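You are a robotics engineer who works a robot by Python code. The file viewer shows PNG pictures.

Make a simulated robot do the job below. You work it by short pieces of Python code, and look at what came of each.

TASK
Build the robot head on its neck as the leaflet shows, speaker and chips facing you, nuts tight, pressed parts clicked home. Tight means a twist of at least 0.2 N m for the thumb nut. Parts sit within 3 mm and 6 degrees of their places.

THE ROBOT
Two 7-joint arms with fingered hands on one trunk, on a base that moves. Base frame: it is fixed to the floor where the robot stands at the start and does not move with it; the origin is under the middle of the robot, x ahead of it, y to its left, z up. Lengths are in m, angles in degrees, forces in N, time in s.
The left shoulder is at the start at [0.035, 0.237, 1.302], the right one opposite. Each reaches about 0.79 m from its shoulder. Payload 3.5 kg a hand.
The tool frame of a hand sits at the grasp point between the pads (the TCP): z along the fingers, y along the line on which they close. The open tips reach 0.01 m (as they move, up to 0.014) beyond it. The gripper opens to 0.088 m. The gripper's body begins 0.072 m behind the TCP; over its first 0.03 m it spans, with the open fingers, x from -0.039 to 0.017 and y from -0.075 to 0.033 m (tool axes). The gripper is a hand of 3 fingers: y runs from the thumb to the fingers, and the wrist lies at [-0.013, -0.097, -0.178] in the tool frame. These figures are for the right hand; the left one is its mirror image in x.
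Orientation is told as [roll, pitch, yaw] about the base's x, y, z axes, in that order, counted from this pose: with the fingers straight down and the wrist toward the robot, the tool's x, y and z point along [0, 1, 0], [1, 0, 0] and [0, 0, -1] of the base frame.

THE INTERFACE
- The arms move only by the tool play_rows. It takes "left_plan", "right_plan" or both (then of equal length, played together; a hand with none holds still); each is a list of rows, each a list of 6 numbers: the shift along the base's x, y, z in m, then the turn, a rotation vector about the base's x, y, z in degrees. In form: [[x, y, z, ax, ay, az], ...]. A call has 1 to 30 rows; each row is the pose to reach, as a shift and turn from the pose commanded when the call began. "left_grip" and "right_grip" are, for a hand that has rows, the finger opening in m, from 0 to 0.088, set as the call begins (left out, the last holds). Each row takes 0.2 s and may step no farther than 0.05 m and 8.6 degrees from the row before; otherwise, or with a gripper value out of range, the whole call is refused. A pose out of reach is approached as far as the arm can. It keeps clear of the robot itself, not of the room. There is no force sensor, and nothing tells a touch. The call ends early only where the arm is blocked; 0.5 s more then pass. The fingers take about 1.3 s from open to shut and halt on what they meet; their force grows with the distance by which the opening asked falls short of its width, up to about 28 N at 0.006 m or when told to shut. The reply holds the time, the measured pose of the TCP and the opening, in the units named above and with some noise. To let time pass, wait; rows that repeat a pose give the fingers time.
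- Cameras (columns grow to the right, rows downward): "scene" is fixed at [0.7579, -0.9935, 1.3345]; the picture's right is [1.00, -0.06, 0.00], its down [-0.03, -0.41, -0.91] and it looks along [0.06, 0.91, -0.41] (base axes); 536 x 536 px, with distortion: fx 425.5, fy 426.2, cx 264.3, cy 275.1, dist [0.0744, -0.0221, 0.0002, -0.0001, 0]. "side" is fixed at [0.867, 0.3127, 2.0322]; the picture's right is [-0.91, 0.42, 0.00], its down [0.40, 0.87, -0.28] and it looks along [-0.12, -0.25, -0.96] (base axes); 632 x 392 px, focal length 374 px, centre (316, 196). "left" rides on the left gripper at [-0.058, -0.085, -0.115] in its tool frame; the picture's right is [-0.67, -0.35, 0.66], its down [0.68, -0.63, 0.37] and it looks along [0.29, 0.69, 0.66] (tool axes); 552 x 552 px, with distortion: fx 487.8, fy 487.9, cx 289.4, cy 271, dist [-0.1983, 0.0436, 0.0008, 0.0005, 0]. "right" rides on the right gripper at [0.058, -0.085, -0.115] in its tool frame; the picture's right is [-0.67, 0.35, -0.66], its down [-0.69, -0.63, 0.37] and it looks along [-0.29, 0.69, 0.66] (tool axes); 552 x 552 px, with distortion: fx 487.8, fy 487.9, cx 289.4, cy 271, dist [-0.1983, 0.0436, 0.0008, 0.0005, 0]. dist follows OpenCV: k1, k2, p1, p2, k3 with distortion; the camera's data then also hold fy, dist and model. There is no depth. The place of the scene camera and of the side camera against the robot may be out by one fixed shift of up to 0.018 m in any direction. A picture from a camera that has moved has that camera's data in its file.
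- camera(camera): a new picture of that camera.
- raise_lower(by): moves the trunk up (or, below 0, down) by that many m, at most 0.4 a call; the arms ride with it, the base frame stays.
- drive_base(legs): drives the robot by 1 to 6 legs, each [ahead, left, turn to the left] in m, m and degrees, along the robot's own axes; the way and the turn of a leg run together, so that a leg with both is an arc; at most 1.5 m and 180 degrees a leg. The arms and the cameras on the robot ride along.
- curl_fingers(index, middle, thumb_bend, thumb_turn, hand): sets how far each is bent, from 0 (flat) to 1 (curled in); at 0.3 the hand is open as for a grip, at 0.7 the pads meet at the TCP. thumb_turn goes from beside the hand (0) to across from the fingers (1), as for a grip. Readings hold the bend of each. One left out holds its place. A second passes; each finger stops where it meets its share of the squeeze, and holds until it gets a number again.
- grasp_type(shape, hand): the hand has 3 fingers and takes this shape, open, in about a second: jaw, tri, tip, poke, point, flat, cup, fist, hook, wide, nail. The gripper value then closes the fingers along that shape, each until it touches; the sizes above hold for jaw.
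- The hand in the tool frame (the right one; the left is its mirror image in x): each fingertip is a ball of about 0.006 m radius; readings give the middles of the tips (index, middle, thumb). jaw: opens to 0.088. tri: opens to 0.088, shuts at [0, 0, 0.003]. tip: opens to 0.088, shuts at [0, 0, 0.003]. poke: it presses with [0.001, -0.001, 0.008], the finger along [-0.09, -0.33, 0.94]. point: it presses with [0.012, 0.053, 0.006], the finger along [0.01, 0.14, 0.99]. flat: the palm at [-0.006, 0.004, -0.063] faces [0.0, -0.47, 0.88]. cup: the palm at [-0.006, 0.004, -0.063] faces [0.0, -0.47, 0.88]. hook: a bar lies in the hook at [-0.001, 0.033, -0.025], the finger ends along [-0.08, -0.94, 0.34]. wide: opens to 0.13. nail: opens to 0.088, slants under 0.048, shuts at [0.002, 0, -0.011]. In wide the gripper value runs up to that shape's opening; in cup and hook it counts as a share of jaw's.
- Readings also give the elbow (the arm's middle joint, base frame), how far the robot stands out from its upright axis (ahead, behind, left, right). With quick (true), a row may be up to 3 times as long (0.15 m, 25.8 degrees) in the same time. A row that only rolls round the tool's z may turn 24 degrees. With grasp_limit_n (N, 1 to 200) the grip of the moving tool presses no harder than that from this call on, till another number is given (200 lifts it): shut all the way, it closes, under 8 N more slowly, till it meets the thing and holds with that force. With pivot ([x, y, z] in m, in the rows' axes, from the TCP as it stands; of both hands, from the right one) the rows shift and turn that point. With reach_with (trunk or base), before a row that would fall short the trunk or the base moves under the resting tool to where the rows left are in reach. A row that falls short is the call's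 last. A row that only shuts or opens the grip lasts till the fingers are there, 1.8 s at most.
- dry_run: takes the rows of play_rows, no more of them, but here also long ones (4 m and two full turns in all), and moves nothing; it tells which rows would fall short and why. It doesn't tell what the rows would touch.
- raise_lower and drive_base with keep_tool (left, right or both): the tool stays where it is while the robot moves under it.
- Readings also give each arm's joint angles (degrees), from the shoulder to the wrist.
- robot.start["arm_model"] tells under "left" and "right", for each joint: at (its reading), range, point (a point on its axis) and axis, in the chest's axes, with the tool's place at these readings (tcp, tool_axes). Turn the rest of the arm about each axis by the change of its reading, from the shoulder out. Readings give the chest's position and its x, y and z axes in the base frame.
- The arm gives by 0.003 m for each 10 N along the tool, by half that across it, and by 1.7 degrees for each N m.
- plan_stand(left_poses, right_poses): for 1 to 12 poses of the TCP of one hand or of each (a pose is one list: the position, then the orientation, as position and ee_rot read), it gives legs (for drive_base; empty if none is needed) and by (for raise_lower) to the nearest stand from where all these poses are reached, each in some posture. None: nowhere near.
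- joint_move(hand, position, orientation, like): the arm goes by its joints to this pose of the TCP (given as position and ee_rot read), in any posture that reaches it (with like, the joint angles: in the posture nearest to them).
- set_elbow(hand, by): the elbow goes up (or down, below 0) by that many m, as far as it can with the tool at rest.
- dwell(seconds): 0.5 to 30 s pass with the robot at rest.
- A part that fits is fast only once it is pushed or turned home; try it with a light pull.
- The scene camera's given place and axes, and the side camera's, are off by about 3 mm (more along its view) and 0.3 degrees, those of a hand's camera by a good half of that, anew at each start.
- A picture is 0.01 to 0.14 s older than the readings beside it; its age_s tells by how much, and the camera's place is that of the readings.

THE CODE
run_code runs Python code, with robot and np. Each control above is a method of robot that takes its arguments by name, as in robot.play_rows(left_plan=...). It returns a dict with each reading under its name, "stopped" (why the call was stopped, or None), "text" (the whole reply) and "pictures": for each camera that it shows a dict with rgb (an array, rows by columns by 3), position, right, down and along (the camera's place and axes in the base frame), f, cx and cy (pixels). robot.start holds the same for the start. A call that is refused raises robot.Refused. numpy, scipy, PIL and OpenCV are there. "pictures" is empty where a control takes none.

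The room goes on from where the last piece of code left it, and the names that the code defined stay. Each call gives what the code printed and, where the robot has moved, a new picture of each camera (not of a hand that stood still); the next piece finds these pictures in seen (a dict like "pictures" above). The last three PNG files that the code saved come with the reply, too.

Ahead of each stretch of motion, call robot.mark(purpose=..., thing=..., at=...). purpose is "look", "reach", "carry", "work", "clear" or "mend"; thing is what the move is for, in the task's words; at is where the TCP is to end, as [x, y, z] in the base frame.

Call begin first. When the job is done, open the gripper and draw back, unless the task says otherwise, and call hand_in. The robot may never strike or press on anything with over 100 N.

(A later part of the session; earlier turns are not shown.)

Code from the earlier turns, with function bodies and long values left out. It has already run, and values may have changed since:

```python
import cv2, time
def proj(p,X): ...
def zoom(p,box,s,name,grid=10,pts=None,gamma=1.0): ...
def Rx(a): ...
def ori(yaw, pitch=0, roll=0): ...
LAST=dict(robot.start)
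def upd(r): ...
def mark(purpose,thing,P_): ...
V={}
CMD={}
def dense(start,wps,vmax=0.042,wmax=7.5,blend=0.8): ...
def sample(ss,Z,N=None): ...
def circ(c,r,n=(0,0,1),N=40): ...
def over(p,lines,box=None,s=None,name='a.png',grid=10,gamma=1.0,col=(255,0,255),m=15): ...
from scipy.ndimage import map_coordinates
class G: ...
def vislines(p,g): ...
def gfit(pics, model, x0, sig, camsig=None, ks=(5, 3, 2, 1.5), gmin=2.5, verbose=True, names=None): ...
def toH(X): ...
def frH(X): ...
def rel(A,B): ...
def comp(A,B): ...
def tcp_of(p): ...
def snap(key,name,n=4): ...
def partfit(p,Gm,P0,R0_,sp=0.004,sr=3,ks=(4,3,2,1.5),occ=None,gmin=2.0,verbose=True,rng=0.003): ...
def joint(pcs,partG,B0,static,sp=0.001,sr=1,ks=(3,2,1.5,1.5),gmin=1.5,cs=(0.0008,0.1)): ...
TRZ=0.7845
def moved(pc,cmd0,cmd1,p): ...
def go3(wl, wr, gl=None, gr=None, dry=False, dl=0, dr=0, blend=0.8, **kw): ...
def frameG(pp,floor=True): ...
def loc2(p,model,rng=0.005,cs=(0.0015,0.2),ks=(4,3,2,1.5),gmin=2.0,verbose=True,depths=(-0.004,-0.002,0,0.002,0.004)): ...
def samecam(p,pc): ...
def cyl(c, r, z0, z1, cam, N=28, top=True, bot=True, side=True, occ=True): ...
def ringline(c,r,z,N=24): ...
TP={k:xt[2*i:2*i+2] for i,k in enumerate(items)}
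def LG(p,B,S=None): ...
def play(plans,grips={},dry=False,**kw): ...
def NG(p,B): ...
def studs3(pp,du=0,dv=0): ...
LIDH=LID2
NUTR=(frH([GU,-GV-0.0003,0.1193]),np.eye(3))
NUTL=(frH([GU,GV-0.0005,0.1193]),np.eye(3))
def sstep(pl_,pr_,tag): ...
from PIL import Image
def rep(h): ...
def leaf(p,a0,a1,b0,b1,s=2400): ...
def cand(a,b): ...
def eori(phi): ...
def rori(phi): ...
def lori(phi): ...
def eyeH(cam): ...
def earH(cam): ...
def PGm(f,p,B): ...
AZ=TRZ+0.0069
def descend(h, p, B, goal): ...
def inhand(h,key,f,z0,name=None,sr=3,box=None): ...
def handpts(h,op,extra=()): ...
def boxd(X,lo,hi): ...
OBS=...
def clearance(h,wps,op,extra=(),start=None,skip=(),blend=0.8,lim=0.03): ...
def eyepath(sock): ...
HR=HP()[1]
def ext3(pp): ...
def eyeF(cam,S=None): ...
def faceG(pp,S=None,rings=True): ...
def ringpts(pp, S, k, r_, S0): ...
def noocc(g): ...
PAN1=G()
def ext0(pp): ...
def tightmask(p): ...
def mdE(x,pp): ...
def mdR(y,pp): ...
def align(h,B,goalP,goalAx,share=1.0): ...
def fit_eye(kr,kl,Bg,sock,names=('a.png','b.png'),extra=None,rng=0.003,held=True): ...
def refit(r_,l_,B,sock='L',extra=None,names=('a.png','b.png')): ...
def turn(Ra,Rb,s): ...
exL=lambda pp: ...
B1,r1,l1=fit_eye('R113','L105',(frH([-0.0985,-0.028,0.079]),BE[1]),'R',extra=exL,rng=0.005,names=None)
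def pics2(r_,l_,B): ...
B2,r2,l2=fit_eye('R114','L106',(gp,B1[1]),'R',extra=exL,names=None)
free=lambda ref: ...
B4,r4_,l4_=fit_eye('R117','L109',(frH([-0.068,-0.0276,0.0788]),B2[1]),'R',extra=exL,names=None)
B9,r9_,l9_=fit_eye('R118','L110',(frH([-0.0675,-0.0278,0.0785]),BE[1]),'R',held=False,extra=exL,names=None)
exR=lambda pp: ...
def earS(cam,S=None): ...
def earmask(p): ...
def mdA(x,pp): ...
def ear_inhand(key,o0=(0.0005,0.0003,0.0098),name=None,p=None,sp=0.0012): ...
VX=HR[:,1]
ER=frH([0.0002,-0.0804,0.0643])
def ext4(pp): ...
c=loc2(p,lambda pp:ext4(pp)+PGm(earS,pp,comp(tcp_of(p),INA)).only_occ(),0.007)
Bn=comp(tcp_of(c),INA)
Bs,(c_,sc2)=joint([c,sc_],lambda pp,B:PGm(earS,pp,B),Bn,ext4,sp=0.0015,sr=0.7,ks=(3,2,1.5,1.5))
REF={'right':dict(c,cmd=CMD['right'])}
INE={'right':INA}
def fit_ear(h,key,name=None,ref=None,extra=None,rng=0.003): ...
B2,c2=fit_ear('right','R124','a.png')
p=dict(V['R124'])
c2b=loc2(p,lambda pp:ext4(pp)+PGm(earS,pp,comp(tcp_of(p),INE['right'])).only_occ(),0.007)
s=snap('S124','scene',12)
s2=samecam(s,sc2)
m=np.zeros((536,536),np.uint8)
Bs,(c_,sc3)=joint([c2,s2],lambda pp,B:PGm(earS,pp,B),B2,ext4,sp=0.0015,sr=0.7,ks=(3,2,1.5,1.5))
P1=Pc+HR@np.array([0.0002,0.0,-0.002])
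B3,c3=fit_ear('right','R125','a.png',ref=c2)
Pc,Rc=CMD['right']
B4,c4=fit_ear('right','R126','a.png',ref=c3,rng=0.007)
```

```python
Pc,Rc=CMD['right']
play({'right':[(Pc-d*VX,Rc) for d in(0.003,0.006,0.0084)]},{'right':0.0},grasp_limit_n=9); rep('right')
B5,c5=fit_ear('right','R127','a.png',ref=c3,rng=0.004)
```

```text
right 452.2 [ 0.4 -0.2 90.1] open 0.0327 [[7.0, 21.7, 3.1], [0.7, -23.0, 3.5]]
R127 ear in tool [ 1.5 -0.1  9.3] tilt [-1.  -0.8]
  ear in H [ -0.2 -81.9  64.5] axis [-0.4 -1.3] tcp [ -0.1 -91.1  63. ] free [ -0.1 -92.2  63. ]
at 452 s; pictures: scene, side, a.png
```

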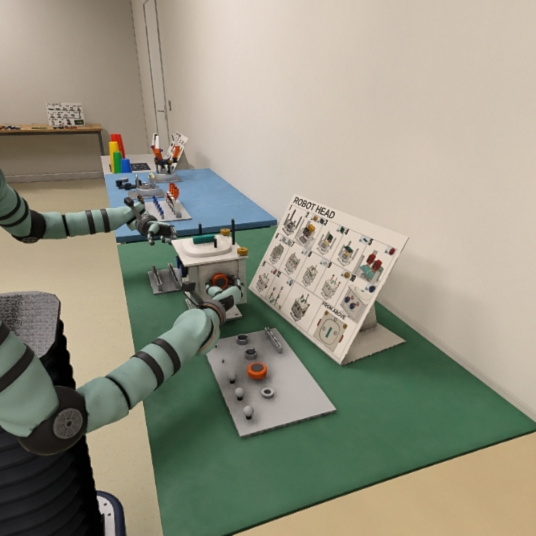

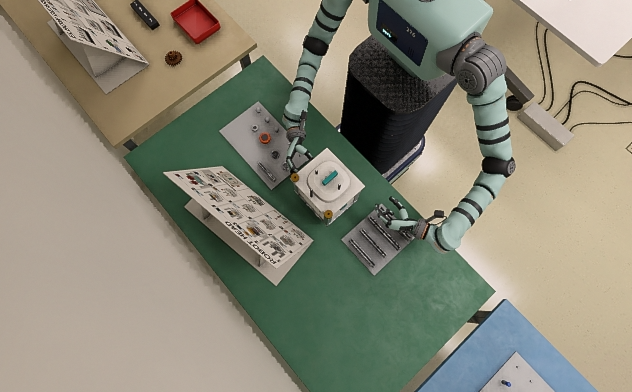

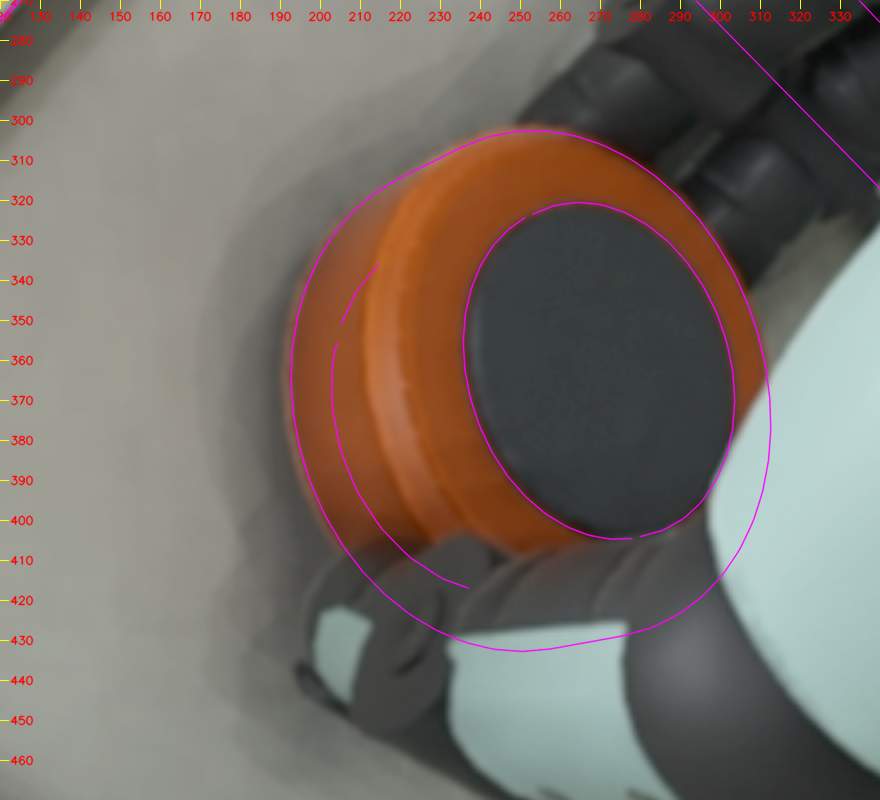

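```python
Pc,Rc=CMD['right']
play({'right':[(Pc-0.0009*VX,Rc)]})
B6,c6=fit_ear('right','R128','a.png',ref=c3,rng=0.004)
```

```text
R128 ear in tool [ 1.6 -0.1  9.5] tilt [-1.2 -0.8]
  ear in H [ -0.3 -82.2  64.5] axis [-0.4 -1.6] tcp [ -0.1 -91.6  62.8] free [ -0.1 -93.1  63. ]
at 453 s; pictures: scene, side, a.png
```

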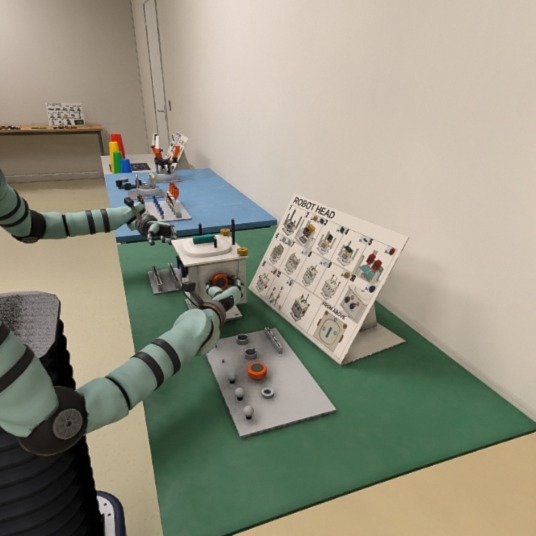

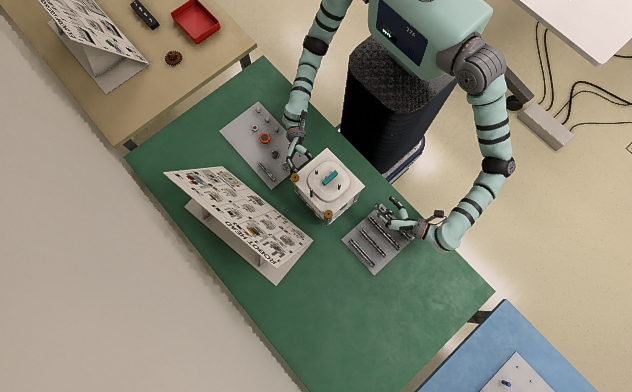

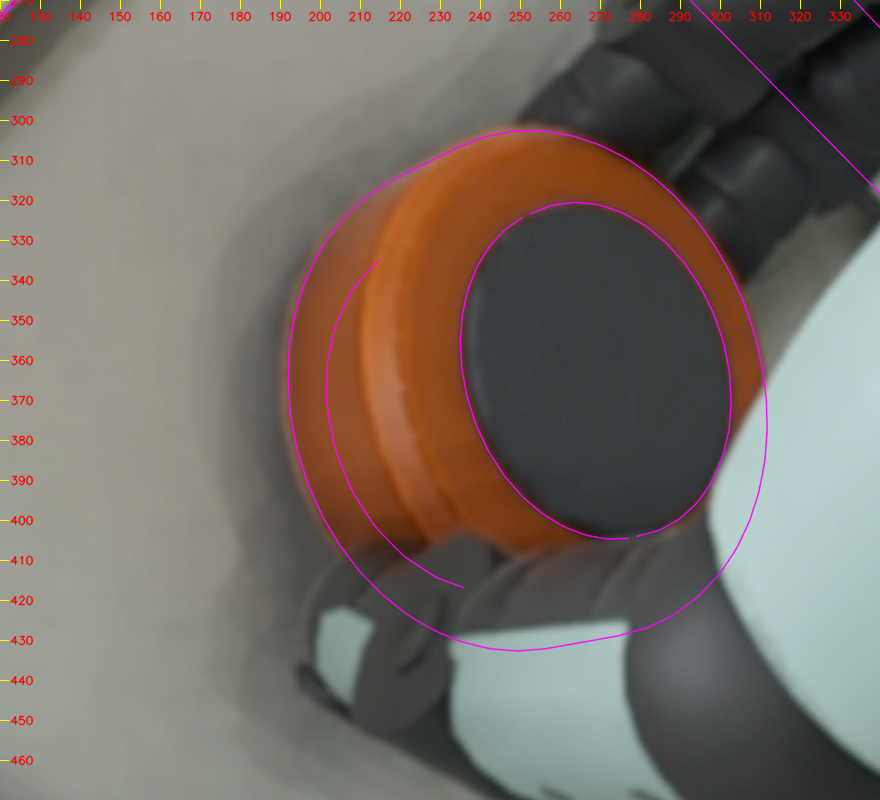

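```python
def junction(c,side=-1,u0=0.0563,z=(0.085,0.108)):
    vs=np.arange(0.070,0.0845,0.0001); zs=np.linspace(*z,30)
    X=frH(np.array([[u0,side*v,zz] for v in vs for zz in zs])); q=proj(c,X)-0.5; g=c['rgb'].astype(float).mean(2)
    return vs*1000,map_coordinates(g,[q[:,1],q[:,0]],order=3).reshape(len(vs),len(zs)).mean(1)
im=np.full((500,1000,3),255,np.uint8)
for cc_,col,nm_ in((c2,(0,0,0),'rest0'),(c3,(120,120,120),'rest'),(c4,(255,0,0),'push'),(c5,(0,160,0),'pull1'),(c6,(0,0,255),'pull2')):
    vs,g=junction(cc_); g=g/g[90:105].mean()
    cv2.polylines(im,[np.c_[(vs-70)*68,480-g*330].astype(np.int32)],False,col,1,cv2.LINE_AA)
    print(nm_,'min at',vs[30:100][g[30:100].argmin()].round(1),g[30:100].min().round(2))
for v in range(70,85): cv2.putText(im,str(v),(int((v-70)*68),495),0,0.4,(0,0,0))
Image.fromarray(im).save('a.png')
ims=[zoom(q,(170,150,270,270),4,None,gamma=0.7) for q in(c3,c4,c6)]; Image.fromarray(np.hstack(ims)).save('b.png')
```

```text
rest0 min at 73.0 0.41
rest min at 73.0 0.43
push min at 73.0 0.43
pull1 min at 73.0 0.41
pull2 min at 73.0 0.41
at 453 s; pictures: a.png, b.png
```

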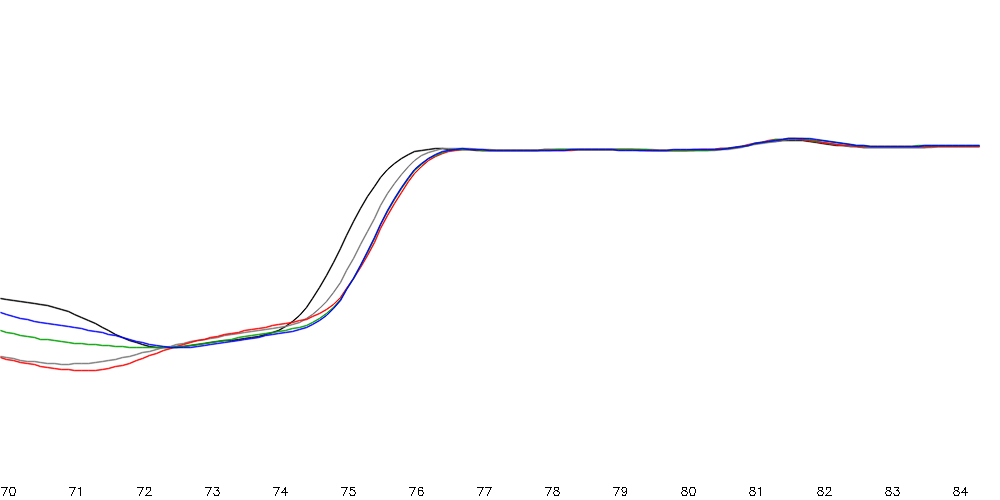

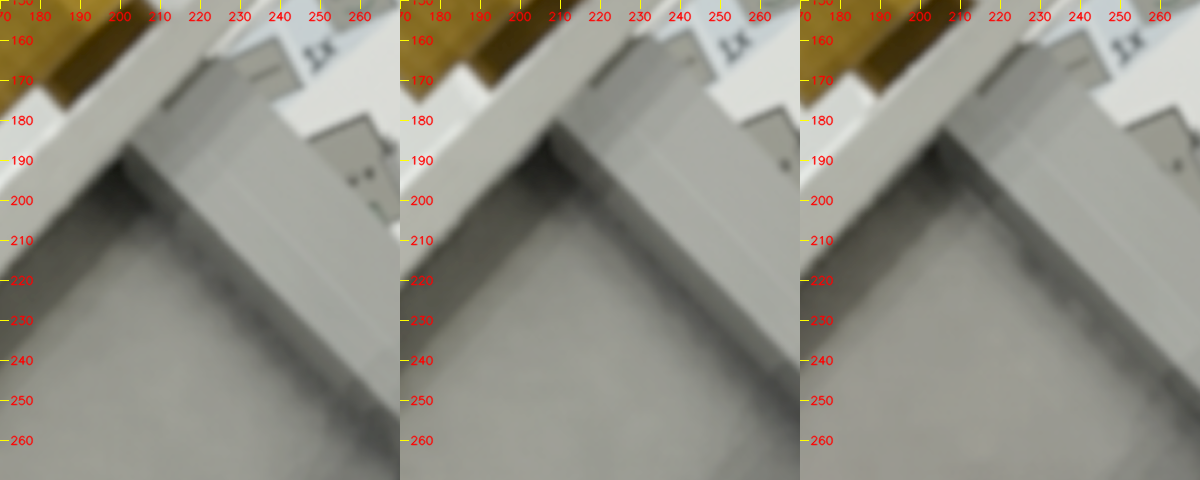

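```python
mark('clear','ear',ER+[0,-0.04,0])
Pc,Rc=CMD['right']
play({'right':[(Pc+0.0015*VX,Rc),(Pc+0.0015*VX,Rc),(Pc+0.0015*VX,Rc),(Pc-0.006*VX,Rc),(Pc-0.018*VX,Rc),(Pc-0.028*VX,Rc)]},{'right':0.050}); rep('right')
p=snap('R129','right',8); p['hm']=earmask(p); q=moved(REF['right'],REF['right']['cmd'],CMD['right'],p)
c7=loc2(q,lambda pp:ext4(pp)+PGm(earS,pp,B6).only_occ(),0.004)
EAR_R=partfit(c7,earS,*B6,sp=0.001,sr=2,rng=0.002,verbose=False); print('ear in H',(toH(EAR_R[0])*1000).round(1),np.degrees(HR.T@EAR_R[1][:,2])[[0,2]].round(1))
over(c7,vislines(c7,ext4(c7)+PGm(earS,c7,EAR_R)),box=(100,270,340,490),s=4,name='a.png',gamma=0.7)
OBS['earR']=((0.635,-0.287,0.881),(0.677,-0.27,0.923))
YL=-25; YB=30
A1=np.array([0.6715,-0.4972,AZ+0.0107+0.0005]); BZ=TRZ+0.0147
BP={k:np.r_[TP[k]+[-0.0005,0.0032],BZ] for k in('b1','b2','b3')}
Rl0=CMD['left'][1]
wl=[(np.array([0.555,-0.07,1.0]),turn(Rl0,ori(YL),0.55)),(np.array([0.565,-0.22,1.025]),ori(YL)),(np.array([0.62,-0.42,0.96]),ori(YL)),(A1+[0,0,0.06],ori(YL)),(A1+[0,0,0.027],ori(YL),0.025)]
wr=[(np.array([0.65,-0.40,0.90]),turn(Rc,ori(YB),0.25)),(np.array([0.625,-0.58,0.875]),turn(Rc,ori(YB),0.85)),(BP['b3']+[0,0,0.05],ori(YB)),(BP['b3']+[0,0,0.03],ori(YB),0.025)]
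clearance('left',wl,0.06); clearance('right',wr,0.05)
def mutual(wl,wr,ol,orr,dl=0,dr=0):
    ps={h:[CMD[h]]*d+sample(*dense(CMD[h],w,0.042,7.5,0.8)) for h,w,d in(('left',wl,dl),('right',wr,dr))}; N=max(map(len,ps.values())); out=[]
    A,B_=handpts('left',ol),handpts('right',orr)
    for i in range(N):
        a=ps['left'][min(i,len(ps['left'])-1)]; b=ps['right'][min(i,len(ps['right'])-1)]
        X=a[0]+A[:,:3]@a[1].T; Y=b[0]+B_[:,:3]@b[1].T
        out.append((np.linalg.norm(X[:,None]-Y[None],axis=2)-A[:,3:]-B_[:,3][None]).min())
    print('hands apart',np.round(out,3).min(),'at row',int(np.argmin(out)),'of',N,[len(v) for v in ps.values()])
mutual(wl,wr,0.051,0.03)
r=go3(wl,wr,dry=True); print(r['text'][:300])
```

```text
right 454.3 [ 0.3 -0.2 90.1] open 0.0498 [[6.5, 30.7, 2.4], [0.7, -31.6, 3.2]]
right cam shift [ 0.2  0.1 -1.5] in tool [-1.5  0.2  0.1] rot [ 0.18 -0.17  0.02] score 0.88
ear in H [ -0.5 -82.4  64.2] [ 0.7 -1.3]
left clearance {'lid': (0.029, 0, 0.19), 'dome': (0.023, 1, 0.35), 'a1': (0.027, 4, 0.39), 'handle': (0.025, 1, 0.46), 'ears': (0.016, 0, 1.0), 'bulbs': (0.014, 2, 1.0)}
right clearance {'head': (0.025, 2, 0.0), 'earR': (0.012, 2, 0.0), 'bulbs': (0.017, 0, 1.0)}
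hands apart 0.053 at row 21 of 22 [22, 15]
every row is in reach
left fingertips at the last pose, as now bent (base frame): [[0.808, -0.29, 0.826], [0.782, -0.279, 0.869], [0.761, -0.283, 0.827]]
right fingertips at the last pose, as now bent (base frame): [[0.781, -0.374, 0.826], [0.791, -0.385, 0.826], [0.742, -0.424, 0.826]]
every row is in reach
left fingertips at the last pose, as now bent (base frame): [[0.808, -0.29, 0.826], [0.782, -0.279, 0.869], [0.761, -0.283, 0.827]]
right fingertips at the last pose, as now bent (base frame): [[0.781, -0.374, 0.826], [0.791, -0.385, 0.826], [0.742, -0.424, 0.826]]
at 454 s; pictures: scene, right, side, a.png
```

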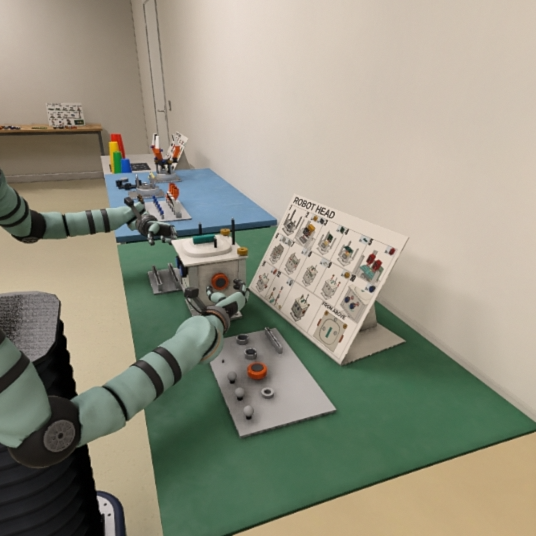

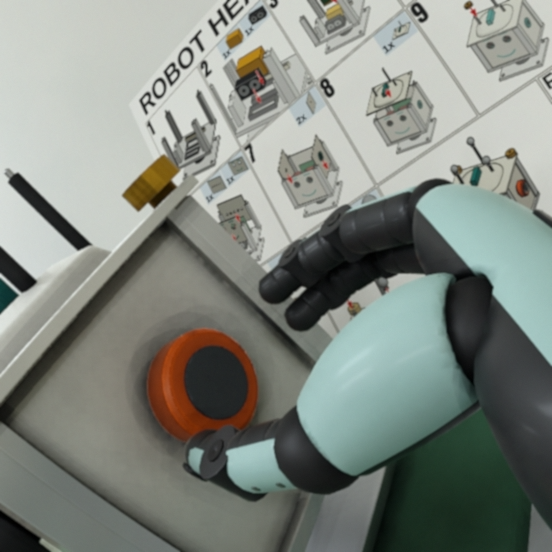

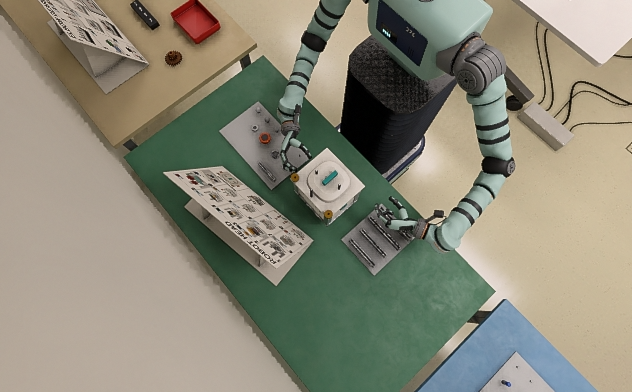

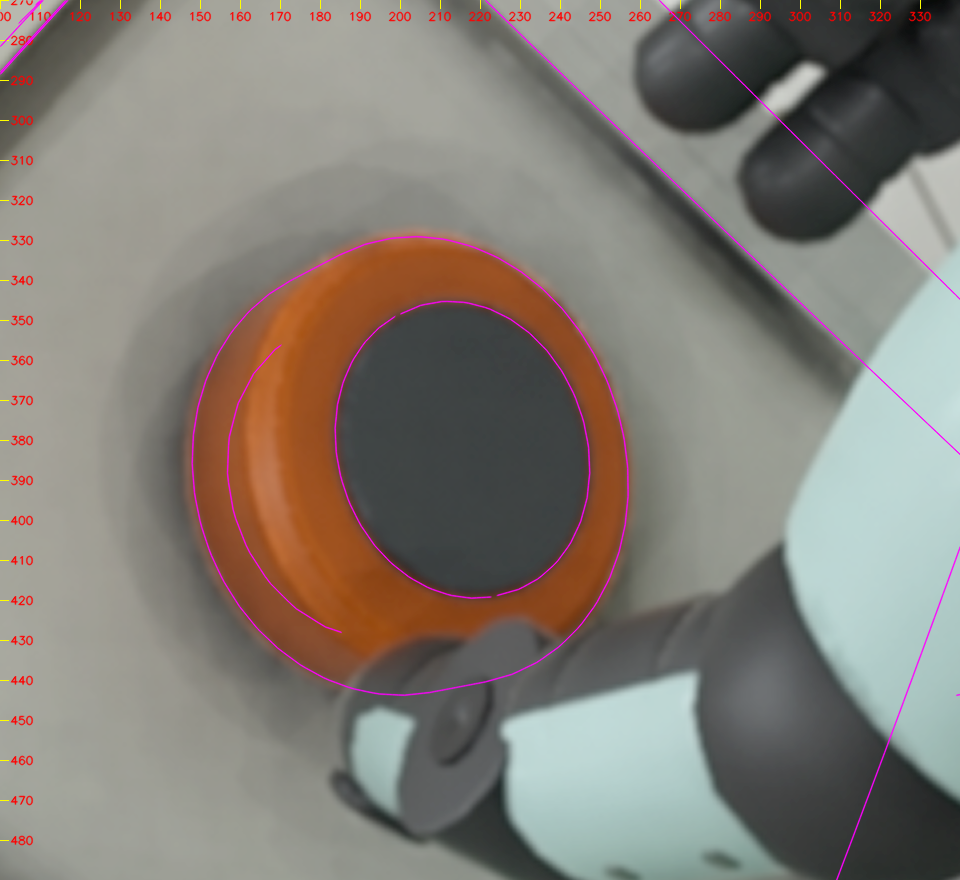

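```python
mark('reach','ear',A1)
upd(robot.grasp_type(shape='tri',hand='left'))
go3(wl,wr,gl=0.051,gr=0.030)
pl=snap('L111','left',8); pr=snap('R130','right',8)
pl['hm']=earmask(pl); T_=tcp_of(pl)
BL=partfit(pl,earS,T_[0]+T_[1]@np.array([0,0,0.038]),np.eye(3),sp=0.004,sr=0.01,rng=0.008); print(BL[0],(rel(T_,BL)[0]*1000).round(1),LAST['left_fingertips'])
over(pl,vislines(pl,PGm(earS,pl,BL)),name='a.png',gamma=0.6,m=40)
zoom(pr,(130,310,290,470),6,'b.png',gamma=0.8)
```

```text
22 rows
left [ 0.6682 -0.4968  0.8301] ypr [-25.    0.1   0. ] open 0.0508 q [70.5, 2.5, -64.4, 62.7, 50.4, -73.5, 71.6] elb [ 0.46  -0.187  1.036]
right [ 0.6199 -0.6034  0.8289] ypr [30.1  0.2  0. ] open 0.0308 q [32.1, 64.3, -40.4, 109.7, 68.2, -57.6, 34.5] elb [ 0.318 -0.841  1.048]
t 460.8 base [ 0.1345 -0.3518] 0.9 chest [ 0.1433 -0.3559  1.1696]
fit [ 0.0004  0.0001 -0.0001 -0.0002 -0.0001  0.    ] sd [0.0002 0.     0.0002 0.01   0.01   0.01  ]
[(75, 0.13)]
[ 0.6719 -0.4996  0.7934] [-0.9  3.2 36.7] [[-0.0069, 0.0306, 0.0027], [0.0082, 0.0326, 0.0035], [-0.0005, -0.0318, 0.0017]]
at 461 s; pictures: scene, right, left, side, a.png, b.png
```

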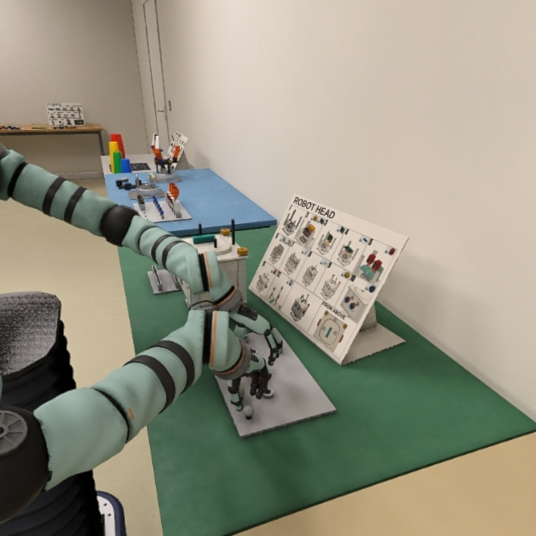

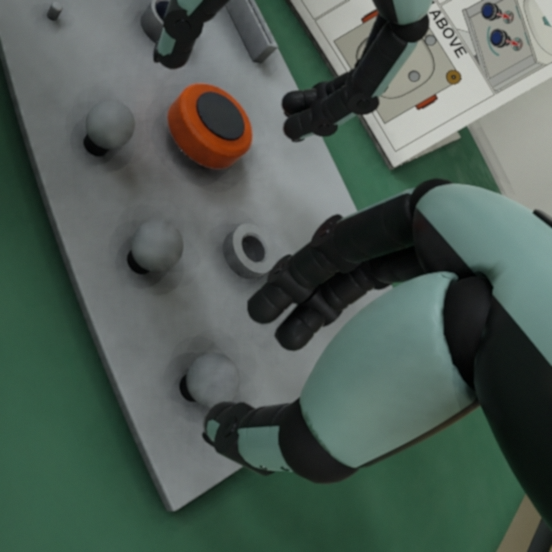

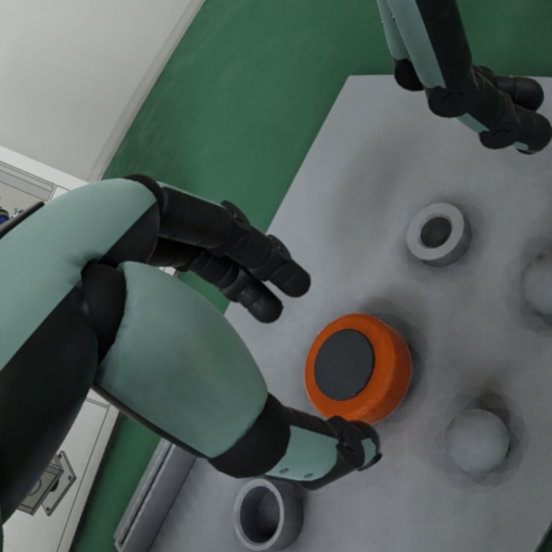

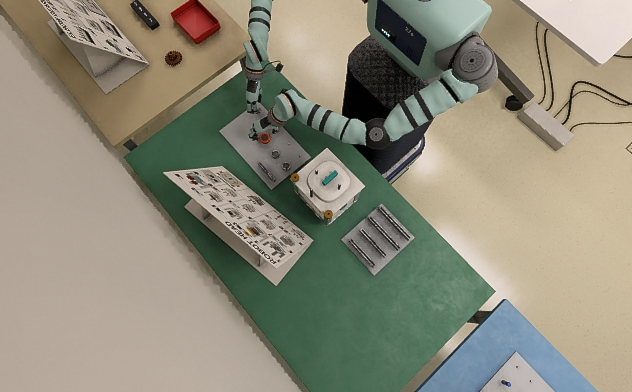

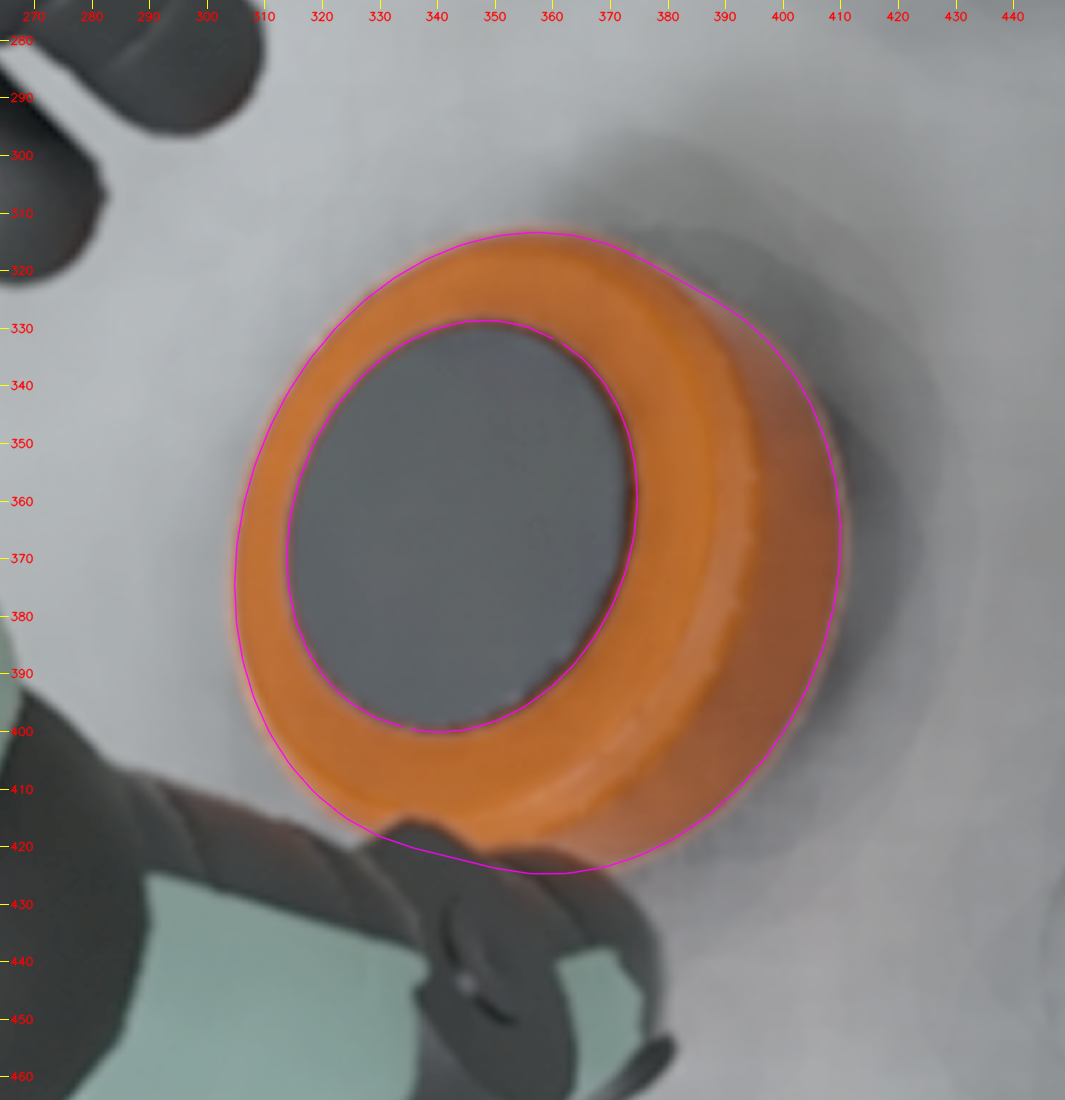

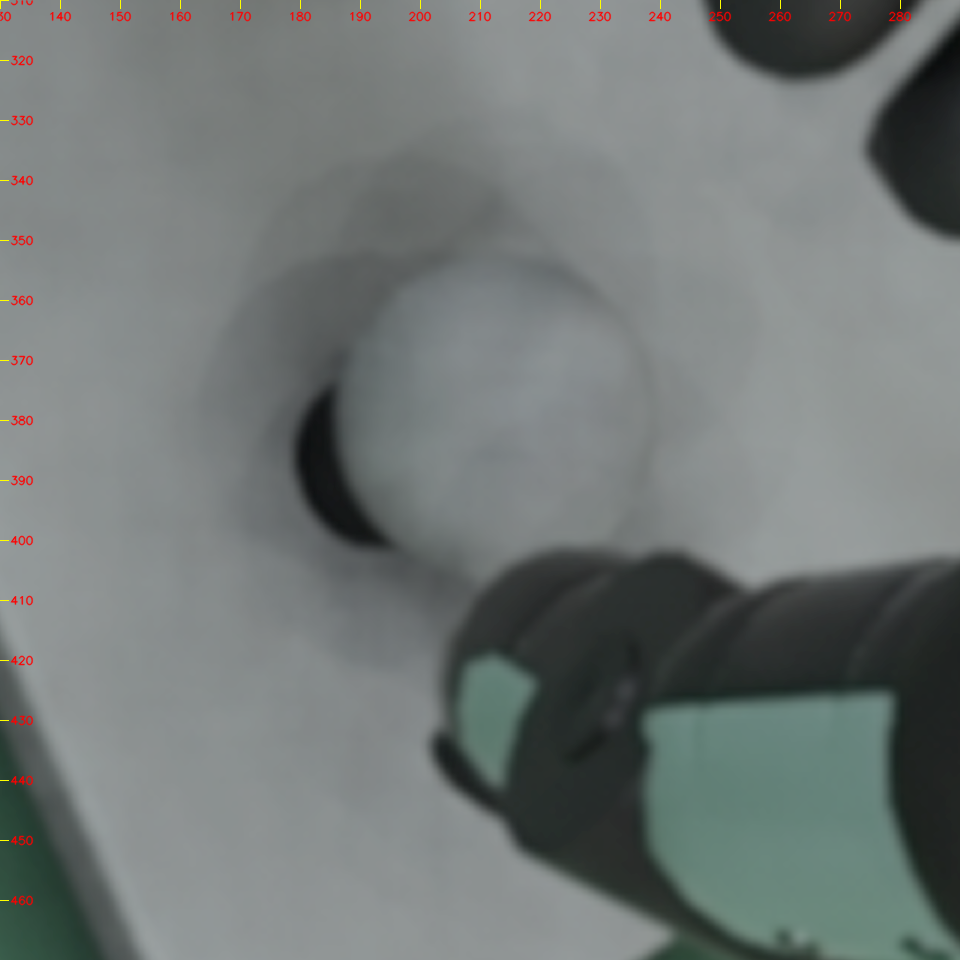

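```python
SB=dict(r=0.0094,cz=0.0147,sr=0.0052)
def bulbG(cam,S=None):
    # origin at the ball's centre, sleeve along -z
    S=S or SB; g=G(); D=np.linalg.norm(cam); n=cam/D
    g.poly(circ(n*S['r']**2/D,S['r']*np.sqrt(1-(S['r']/D)**2),n,36))
    s=cyl((0,0),S['sr'],-S['cz'],-0.0075,cam,top=False,N=24,occ=False)
    k=0.57*S['r']; g.occ([-k]*3,[k]*3); e1=np.cross(n,[0,0,1]); e1/=np.linalg.norm(e1); e2=np.cross(n,e1)
    for a in np.radians(np.arange(0,90,15)):
        Rb=np.c_[np.cos(a)*e1+np.sin(a)*e2,-np.sin(a)*e1+np.cos(a)*e2,n]; g.B.append((-n*0.001,np.array([0.70*S['r'],0.70*S['r'],0.0002]),Rb))
    return g+s
pr['hm']=earmask(pr)
m=np.zeros((552,552),np.uint8); cv2.fillPoly(m,[np.array([(240,300),(262,255),(325,215),(405,185),(345,305),(300,355),(280,355),(250,328)],np.int32)],1); pr['hm']|=m>0
m=np.zeros((552,552),np.uint8); cv2.fillPoly(m,[np.array([(370,0),(552,0),(552,165),(470,160),(385,95)],np.int32)],1); pl['hm']|=m>0
def mdT(x,pp):
    z=x[0]; S=dict(r=x[1],cz=x[2],sr=x[3]); g=G(); cam=pp['position']
    P_=np.r_[x[4:6],z+x[6]]; g=g+earS(cam-P_).tf(P_,np.eye(3))
    g=g+cyl(x[7:9],x[9],z,z+x[10],cam)+ringline(x[7:9],x[11],z+x[10],20)
    for i in range(3):
        P_=np.r_[x[12+2*i:14+2*i],z+S['cz']]; g=g+bulbG(cam-P_,S).tf(P_,np.eye(3))
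    return g
x0=np.r_[TRZ+0.0005,0.0094,0.0147,0.0052,0.6718,-0.4971,0.0078,0.672,-0.5568,0.0098,0.007,0.006,BP['b1'][:2],BP['b2'][:2],BP['b3'][:2]]
pr2=loc2(pr,lambda pp:mdT(x0,pp),0.006); pl2=loc2(pl,lambda pp:mdT(x0,pp),0.006)
nT=['z','r','cz','sr','eu','ev','ez','hu','hv','hr','hh','hi','b1u','b1v','b2u','b2v','b3u','b3v']
x,(pr2,pl2)=gfit([pr2,pl2],mdT,x0,[0.0005,0.0005,0.001,0.0005,0.0003,0.0003,0.001,0.0003,0.0003,0.001,0.001,0.0005]+[0.001]*6,camsig=[(0.002,0.15)]*2,ks=(4,3,2,1.5,1.5),gmin=1.2,names=nT)
XT=dict(zip(nT,x)); SB.update(r=XT['r'],cz=XT['cz'],sr=XT['sr'])
Bb=(np.array([XT['b3u'],XT['b3v'],XT['z']+XT['cz']]),np.eye(3)); Be=(np.array([XT['eu'],XT['ev'],XT['z']+XT['ez']]),np.eye(3))
print('bulb in right tool',(rel(tcp_of(pr2),Bb)[0]*1000).round(1),'ear in left tool',(rel(tcp_of(pl2),Be)[0]*1000).round(1))
over(pr2,vislines(pr2,mdT(x,pr2)),box=(60,70,300,430),name='a.png',gamma=0.8); over(pl2,vislines(pl2,mdT(x,pl2)),box=(290,190,552,490),name='b.png',gamma=0.8)
```

```text
right cam shift [-1.9 -0.  -1. ] in tool [ 0.9 -1.6  1. ] rot [ 0.28  0.59 -0.03] score 0.71
left cam shift [-2.5  1.7  1.4] in tool [ 0.5 -3.  -1.4] rot [-0.08 -0.2  -0.07] score 0.7
z=0.7852(0.0005)  r=0.0094(0.0000)  cz=0.0142(0.0001)  sr=0.0054(0.0001)  eu=0.6716(0.0002)  ev=-0.4972(0.0002)  ez=0.0073(0.0002)  hu=0.6718(0.0002)  hv=-0.5569(0.0002)  hr=0.0117(0.0001)  hh=0.0074(0.0001)  hi=0.0065(0.0000)  b1u=0.6192(0.0002)  b1v=-0.4974(0.0002)  b2u=0.6195(0.0002)  b2v=-0.5494(0.0002)  b3u=0.6197(0.0003)  b3v=-0.6011(0.0003)
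[(255, 0.26), (184, 0.22)]
  cam 0 [ 2.1  0.5 -1.1] [0.04 0.16 0.1 ]
  cam 1 [ 1.7  0.4 -2.1] [-0.03  0.01 -0.09]
bulb in right tool [ 1.9  1.3 27.7] ear in left tool [-0.8  3.4 37.1]
at 461 s; pictures: a.png, b.png
```

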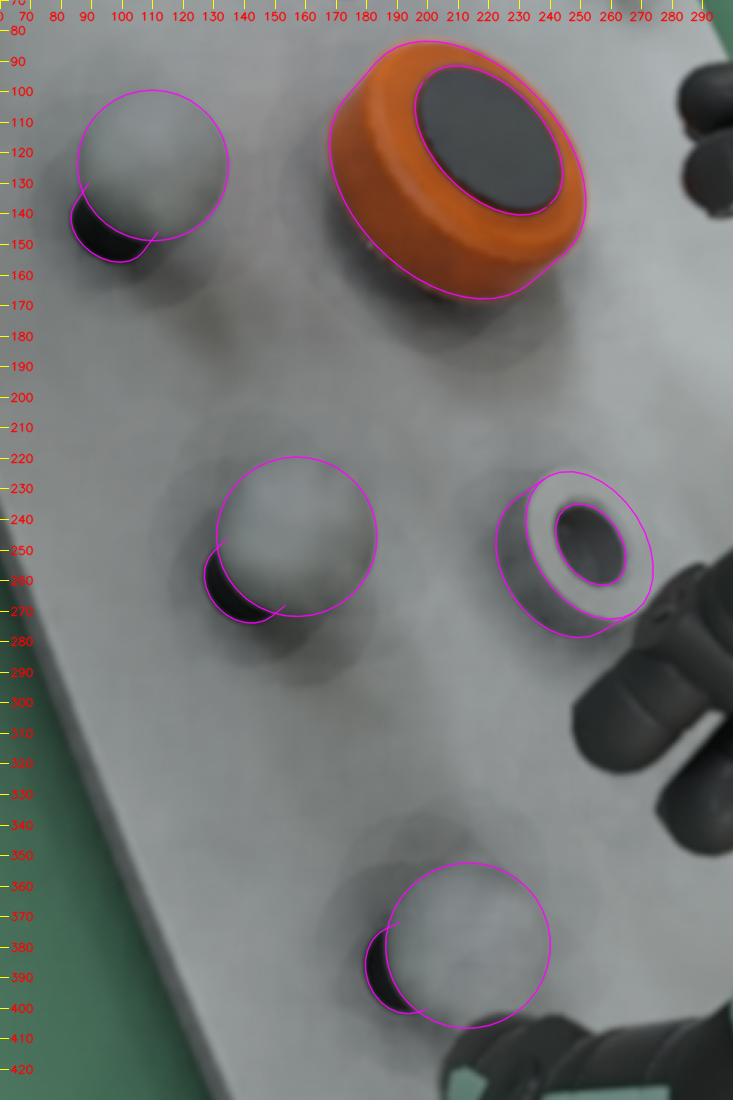

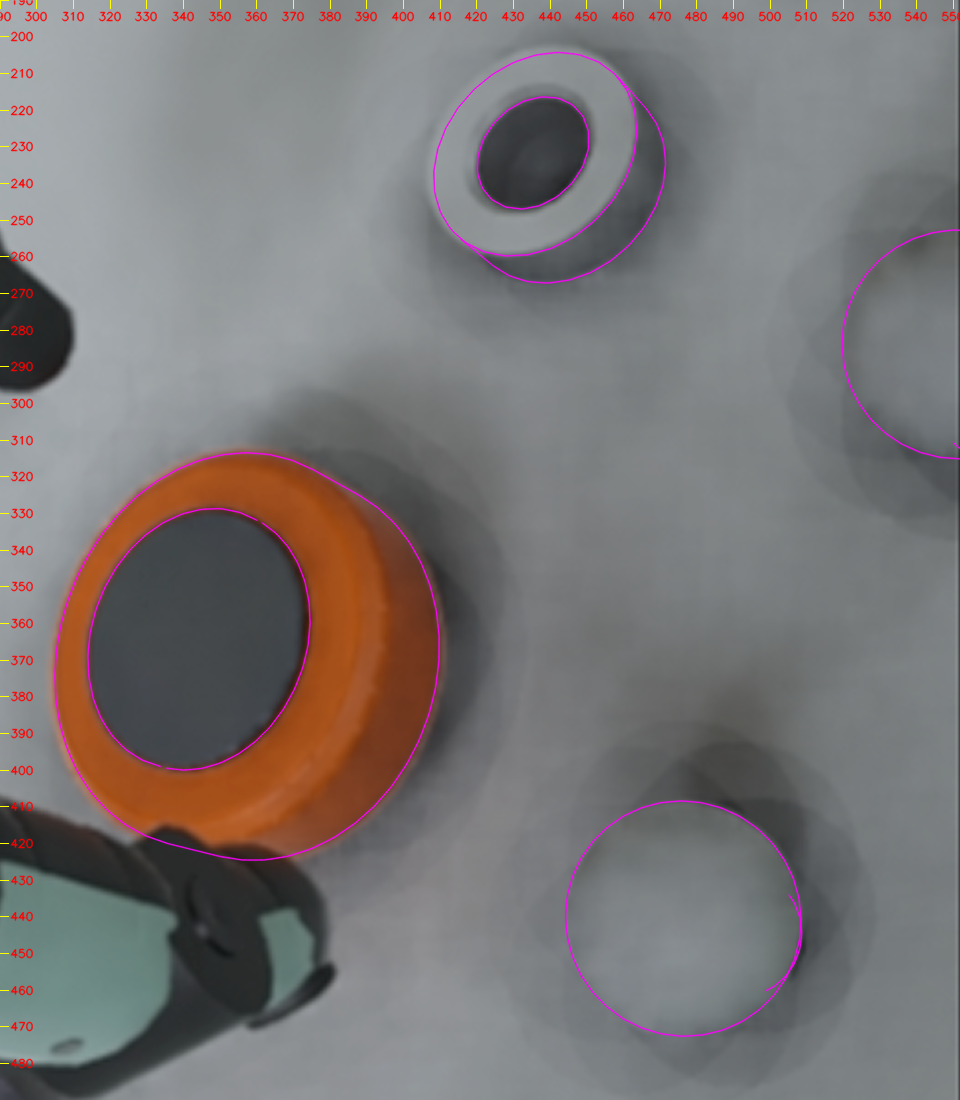

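```python
PAN2=G(); PAN2.B=PAN1.B; PAN2.L=[l for l in PAN1.L if not(len(l)in(29,21))]
def ext5(pp): return frameG(pp)+PAN2+LG(pp,LIDH)+studs3(pp)+NG(pp,NUTR)+NG(pp,NUTL)
def ringS(pp,y,s):
    Rm=HR@(Rx(90) if s<0 else Rx(-90)); P_=frH([y[0],s*y[1],y[2]]); cam=(pp['position']-P_)@Rm
    return (cyl((0,0),y[3],-y[5],0,cam,bot=False,occ=False)+ringline((0,0),y[4],0,20)).tf(P_,Rm)
def ringS2(pp,y,s):
    Rm=HR@(Rx(90) if s<0 else Rx(-90)); P_=frH([y[0],s*y[1],y[2]]); cam=(pp['position']-P_)@Rm
    g=cyl((0,0),y[3],-y[5],0,cam,occ=False); return g.tf(P_,Rm)
occA=PGm(earS,c,Bn).only_occ()
y0=[0.0002,0.0804,0.0643,0.0149,0.007,0.003]
cc0=dict(c); m=np.zeros((552,552),np.uint8); cv2.circle(m,(252,365),64,1,-1); cc0['hm']=earmask(cc0)|(m>0)
views=[cc0,r1,r2,r4_,r9_]
y,cs3=gfit(views,lambda y,pp:ext5(pp)+ringS2(pp,y,-1),y0,[0.001,0.001,0.001,0.0005,0,0.001],camsig=[(0.0006,0.08)]*5,ks=(3,2,1.5,1.5),gmin=1.5,names=['u','v','z','ro','ri','t'])
ims=[]
for q in cs3[:4]:
    ctr=proj(q,frH([[0,-0.08,0.064]]))[0].round().astype(int); ims.append(over(q,ringS2(q,y,-1).L,box=(ctr[0]-50,ctr[1]-50,ctr[0]+50,ctr[1]+50),s=5,name=None,gamma=0.6))
Image.fromarray(np.vstack([np.hstack(ims[:2]),np.hstack(ims[2:])])).save('a.png')
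yl,cs4=gfit([l9_,l1],lambda y,pp:ext5(pp)+ringS2(pp,y,1),[0.0002,0.0804,0.0638,y[3],0.007,y[5]],[0.001,0.001,0.001,0.0001,0,0.0002],camsig=[(0.0006,0.08)]*2,ks=(3,2,1.5,1.5),gmin=1.5,names=['u','v','z','ro','ri','t'])
over(cs4[0],ringS2(cs4[0],yl,1).L,name='b.png',gamma=0.6)
```

```text
u=-0.0007(0.0001)  v=0.0814(0.0000)  z=0.0646(0.0000)  ro=0.0147(0.0000)  t=0.0036(0.0000)
[(257, 0.42), (137, 0.2), (150, 0.2), (152, 0.19), (144, 0.2)]
  cam 0 [ 0.  -0.1 -0.1] [ 0.03 -0.    0.01]
  cam 1 [ 0.4 -0.2  0.2] [-0.05  0.01  0.12]
  cam 2 [ 0.2 -0.  -0.1] [0.03 0.03 0.04]
  cam 3 [-1.5 -0.1 -0. ] [ 0.   -0.15 -0.3 ]
  cam 4 [-0.2 -0.  -0. ] [ 0.04  0.04 -0.04]
u=-0.0005(0.0005)  v=0.0803(0.0007)  z=0.0643(0.0004)  ro=0.0148(0.0001)  t=0.0036(0.0002)
[(414, 0.35), (404, 0.31)]
  cam 0 [-0.  -0.1 -0. ] [-0.   -0.01  0.01]
  cam 1 [-0.   0.1  0. ] [-0.01  0.01 -0.01]
at 461 s; pictures: a.png, b.png
```

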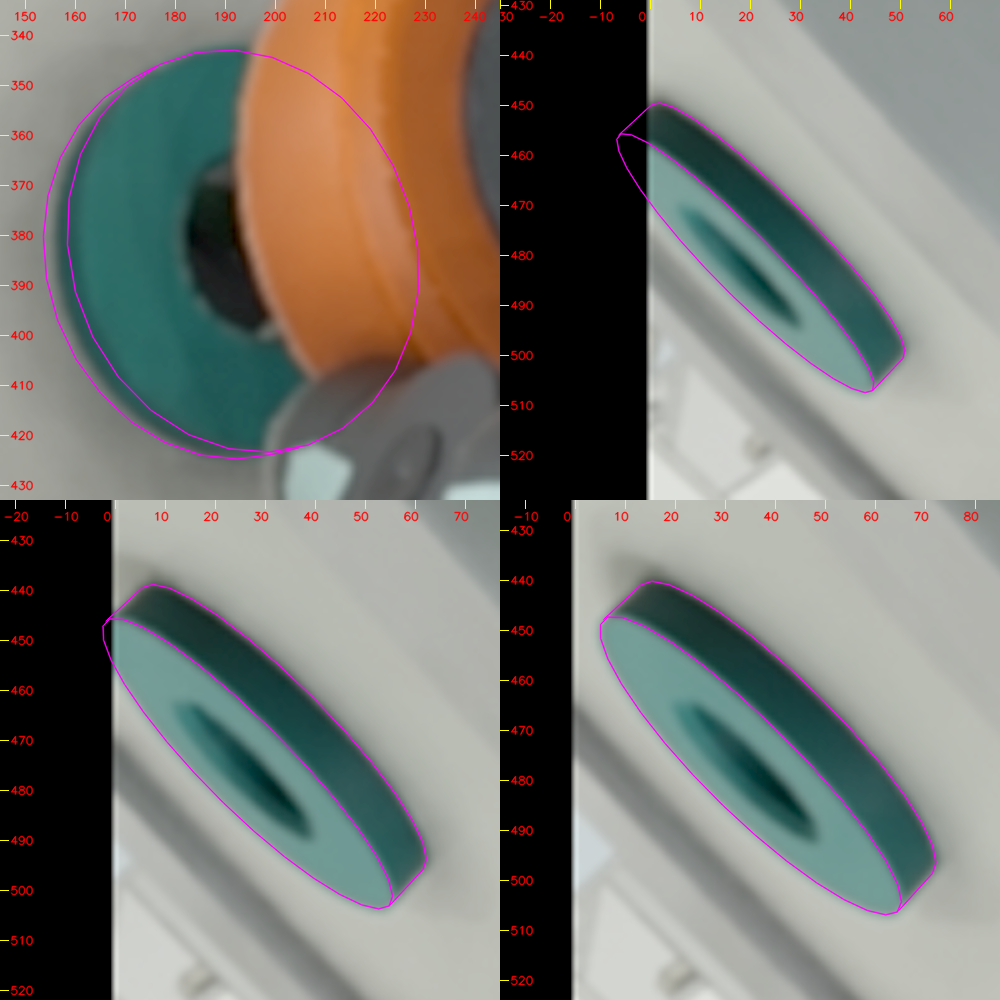

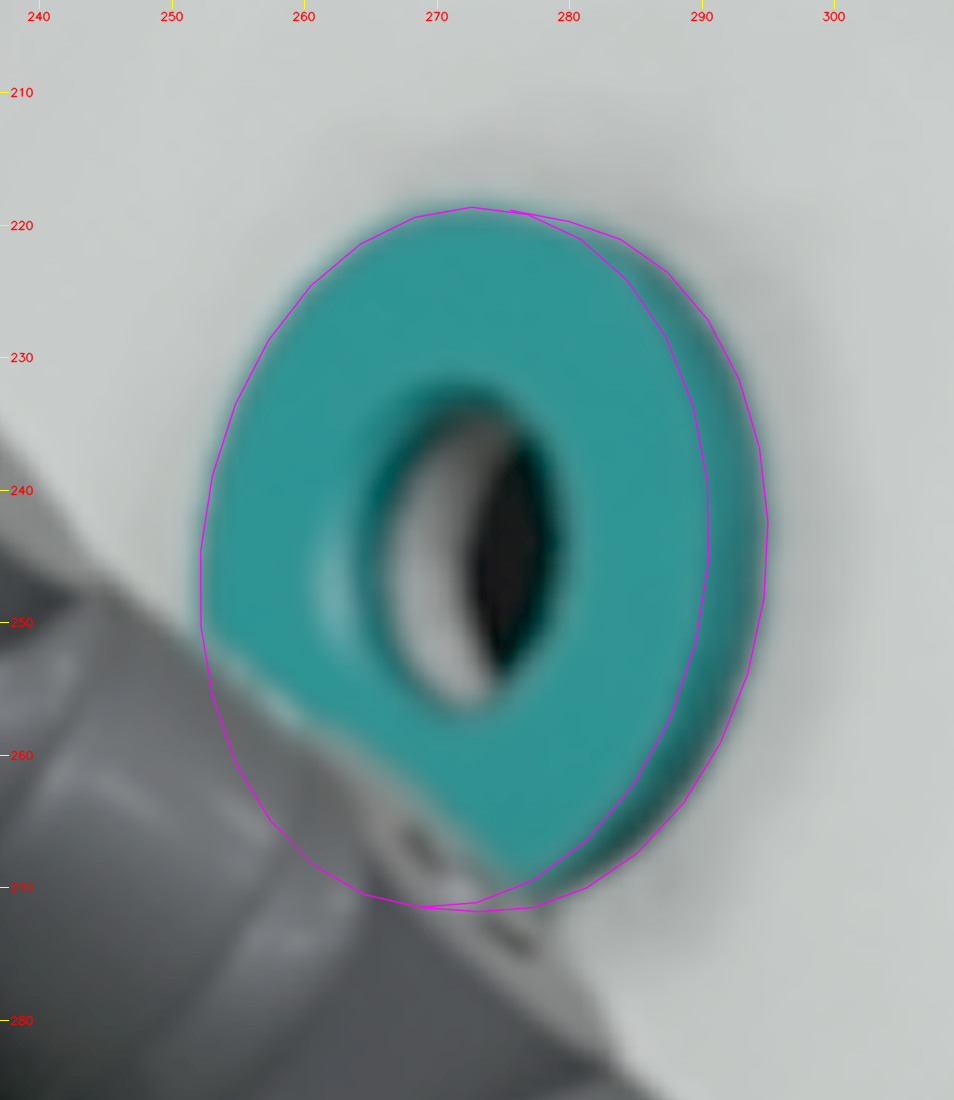

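```python
RINGR=y; RINGL=yl
tl=descend('left',pl2,Be,(0.0,0.0005,0.0103)); tr=descend('right',pr2,Bb,(0.0,0.0005,0.0033))
print(tl-CMD['left'][0],tr-CMD['right'][0])
pl2['cmd']=CMD['left']; pr2['cmd']=CMD['right']
go3([(tl,ori(YL),0.018)],[(tr,ori(YB),0.018)])
def fingmask(p):
    m=np.zeros((552,552),np.uint8); T_=tcp_of(p); t=proj(p,T_[0]+p['tips']@T_[1].T)
    for i,a in((0,(330,235)),(1,(350,290))):
        for s in np.linspace(0,1,10): cc_=t[i]+(np.array(a)-t[i])*s; cv2.circle(m,(int(cc_[0]),int(cc_[1])),21,1,-1)
    return m>0
def traylook(kl,kr):
    a=moved(pl2,pl2['cmd'],CMD['left'],snap(kl,'left',8)); b=moved(pr2,pr2['cmd'],CMD['right'],snap(kr,'right',8))
    a['hm']=earmask(a); b['hm']=earmask(b)|fingmask(b)
    m=np.zeros((552,552),np.uint8); cv2.fillPoly(m,[np.array([(360,0),(552,0),(552,190),(460,180),(375,110)],np.int32)],1); a['hm']|=m>0
    a=loc2(a,lambda pp:mdT(x,pp),0.003); b=loc2(b,lambda pp:mdT(x,pp),0.003)
    print('ear in left tool',(rel(tcp_of(a),Be)[0]*1000).round(1),'bulb in right tool',(rel(tcp_of(b),Bb)[0]*1000).round(1))
    over(b,vislines(b,mdT(x,b)),box=(70,70,330,430),name='a.png',gamma=0.8,s=2.6); over(a,vislines(a,mdT(x,a)),box=(230,170,552,490),name='b.png',gamma=0.8,s=3)
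    return a,b
XX=x.copy(); la,rb=traylook('L112','R131')
```

```text
[ 0.0023 -0.0019 -0.0268] [-0.0001  0.002  -0.0244]
3 rows
left [ 0.6732 -0.4993  0.8018] ypr [-25.    0.1   0. ] open 0.0508 q [69.4, 0.1, -65.7, 56.5, 47.7, -67.6, 69.1] elb [ 0.448 -0.197  1.028]
right [ 0.6193 -0.6022  0.805 ] ypr [30.1  0.1  0. ] open 0.0308 q [30.8, 61.5, -41.5, 107.0, 64.8, -55.4, 33.0] elb [ 0.316 -0.834  1.035]
t 461.8 base [ 0.1345 -0.3518] 0.9 chest [ 0.1433 -0.3559  1.1696]
left cam shift [ 1.8  0.9 -0.8] in tool [1.6 1.3 0.8] rot [ 0.08  0.12 -0.1 ] score 0.75
right cam shift [1.  1.3 0.7] in tool [ 0.6  1.5 -0.7] rot [-0.03 -0.11 -0.07] score 0.76
ear in left tool [-1.1 -0.8  9.4] bulb in right tool [-0.8 -0.8  3.8]
at 462 s; pictures: scene, right, left, side, a.png, b.png
```

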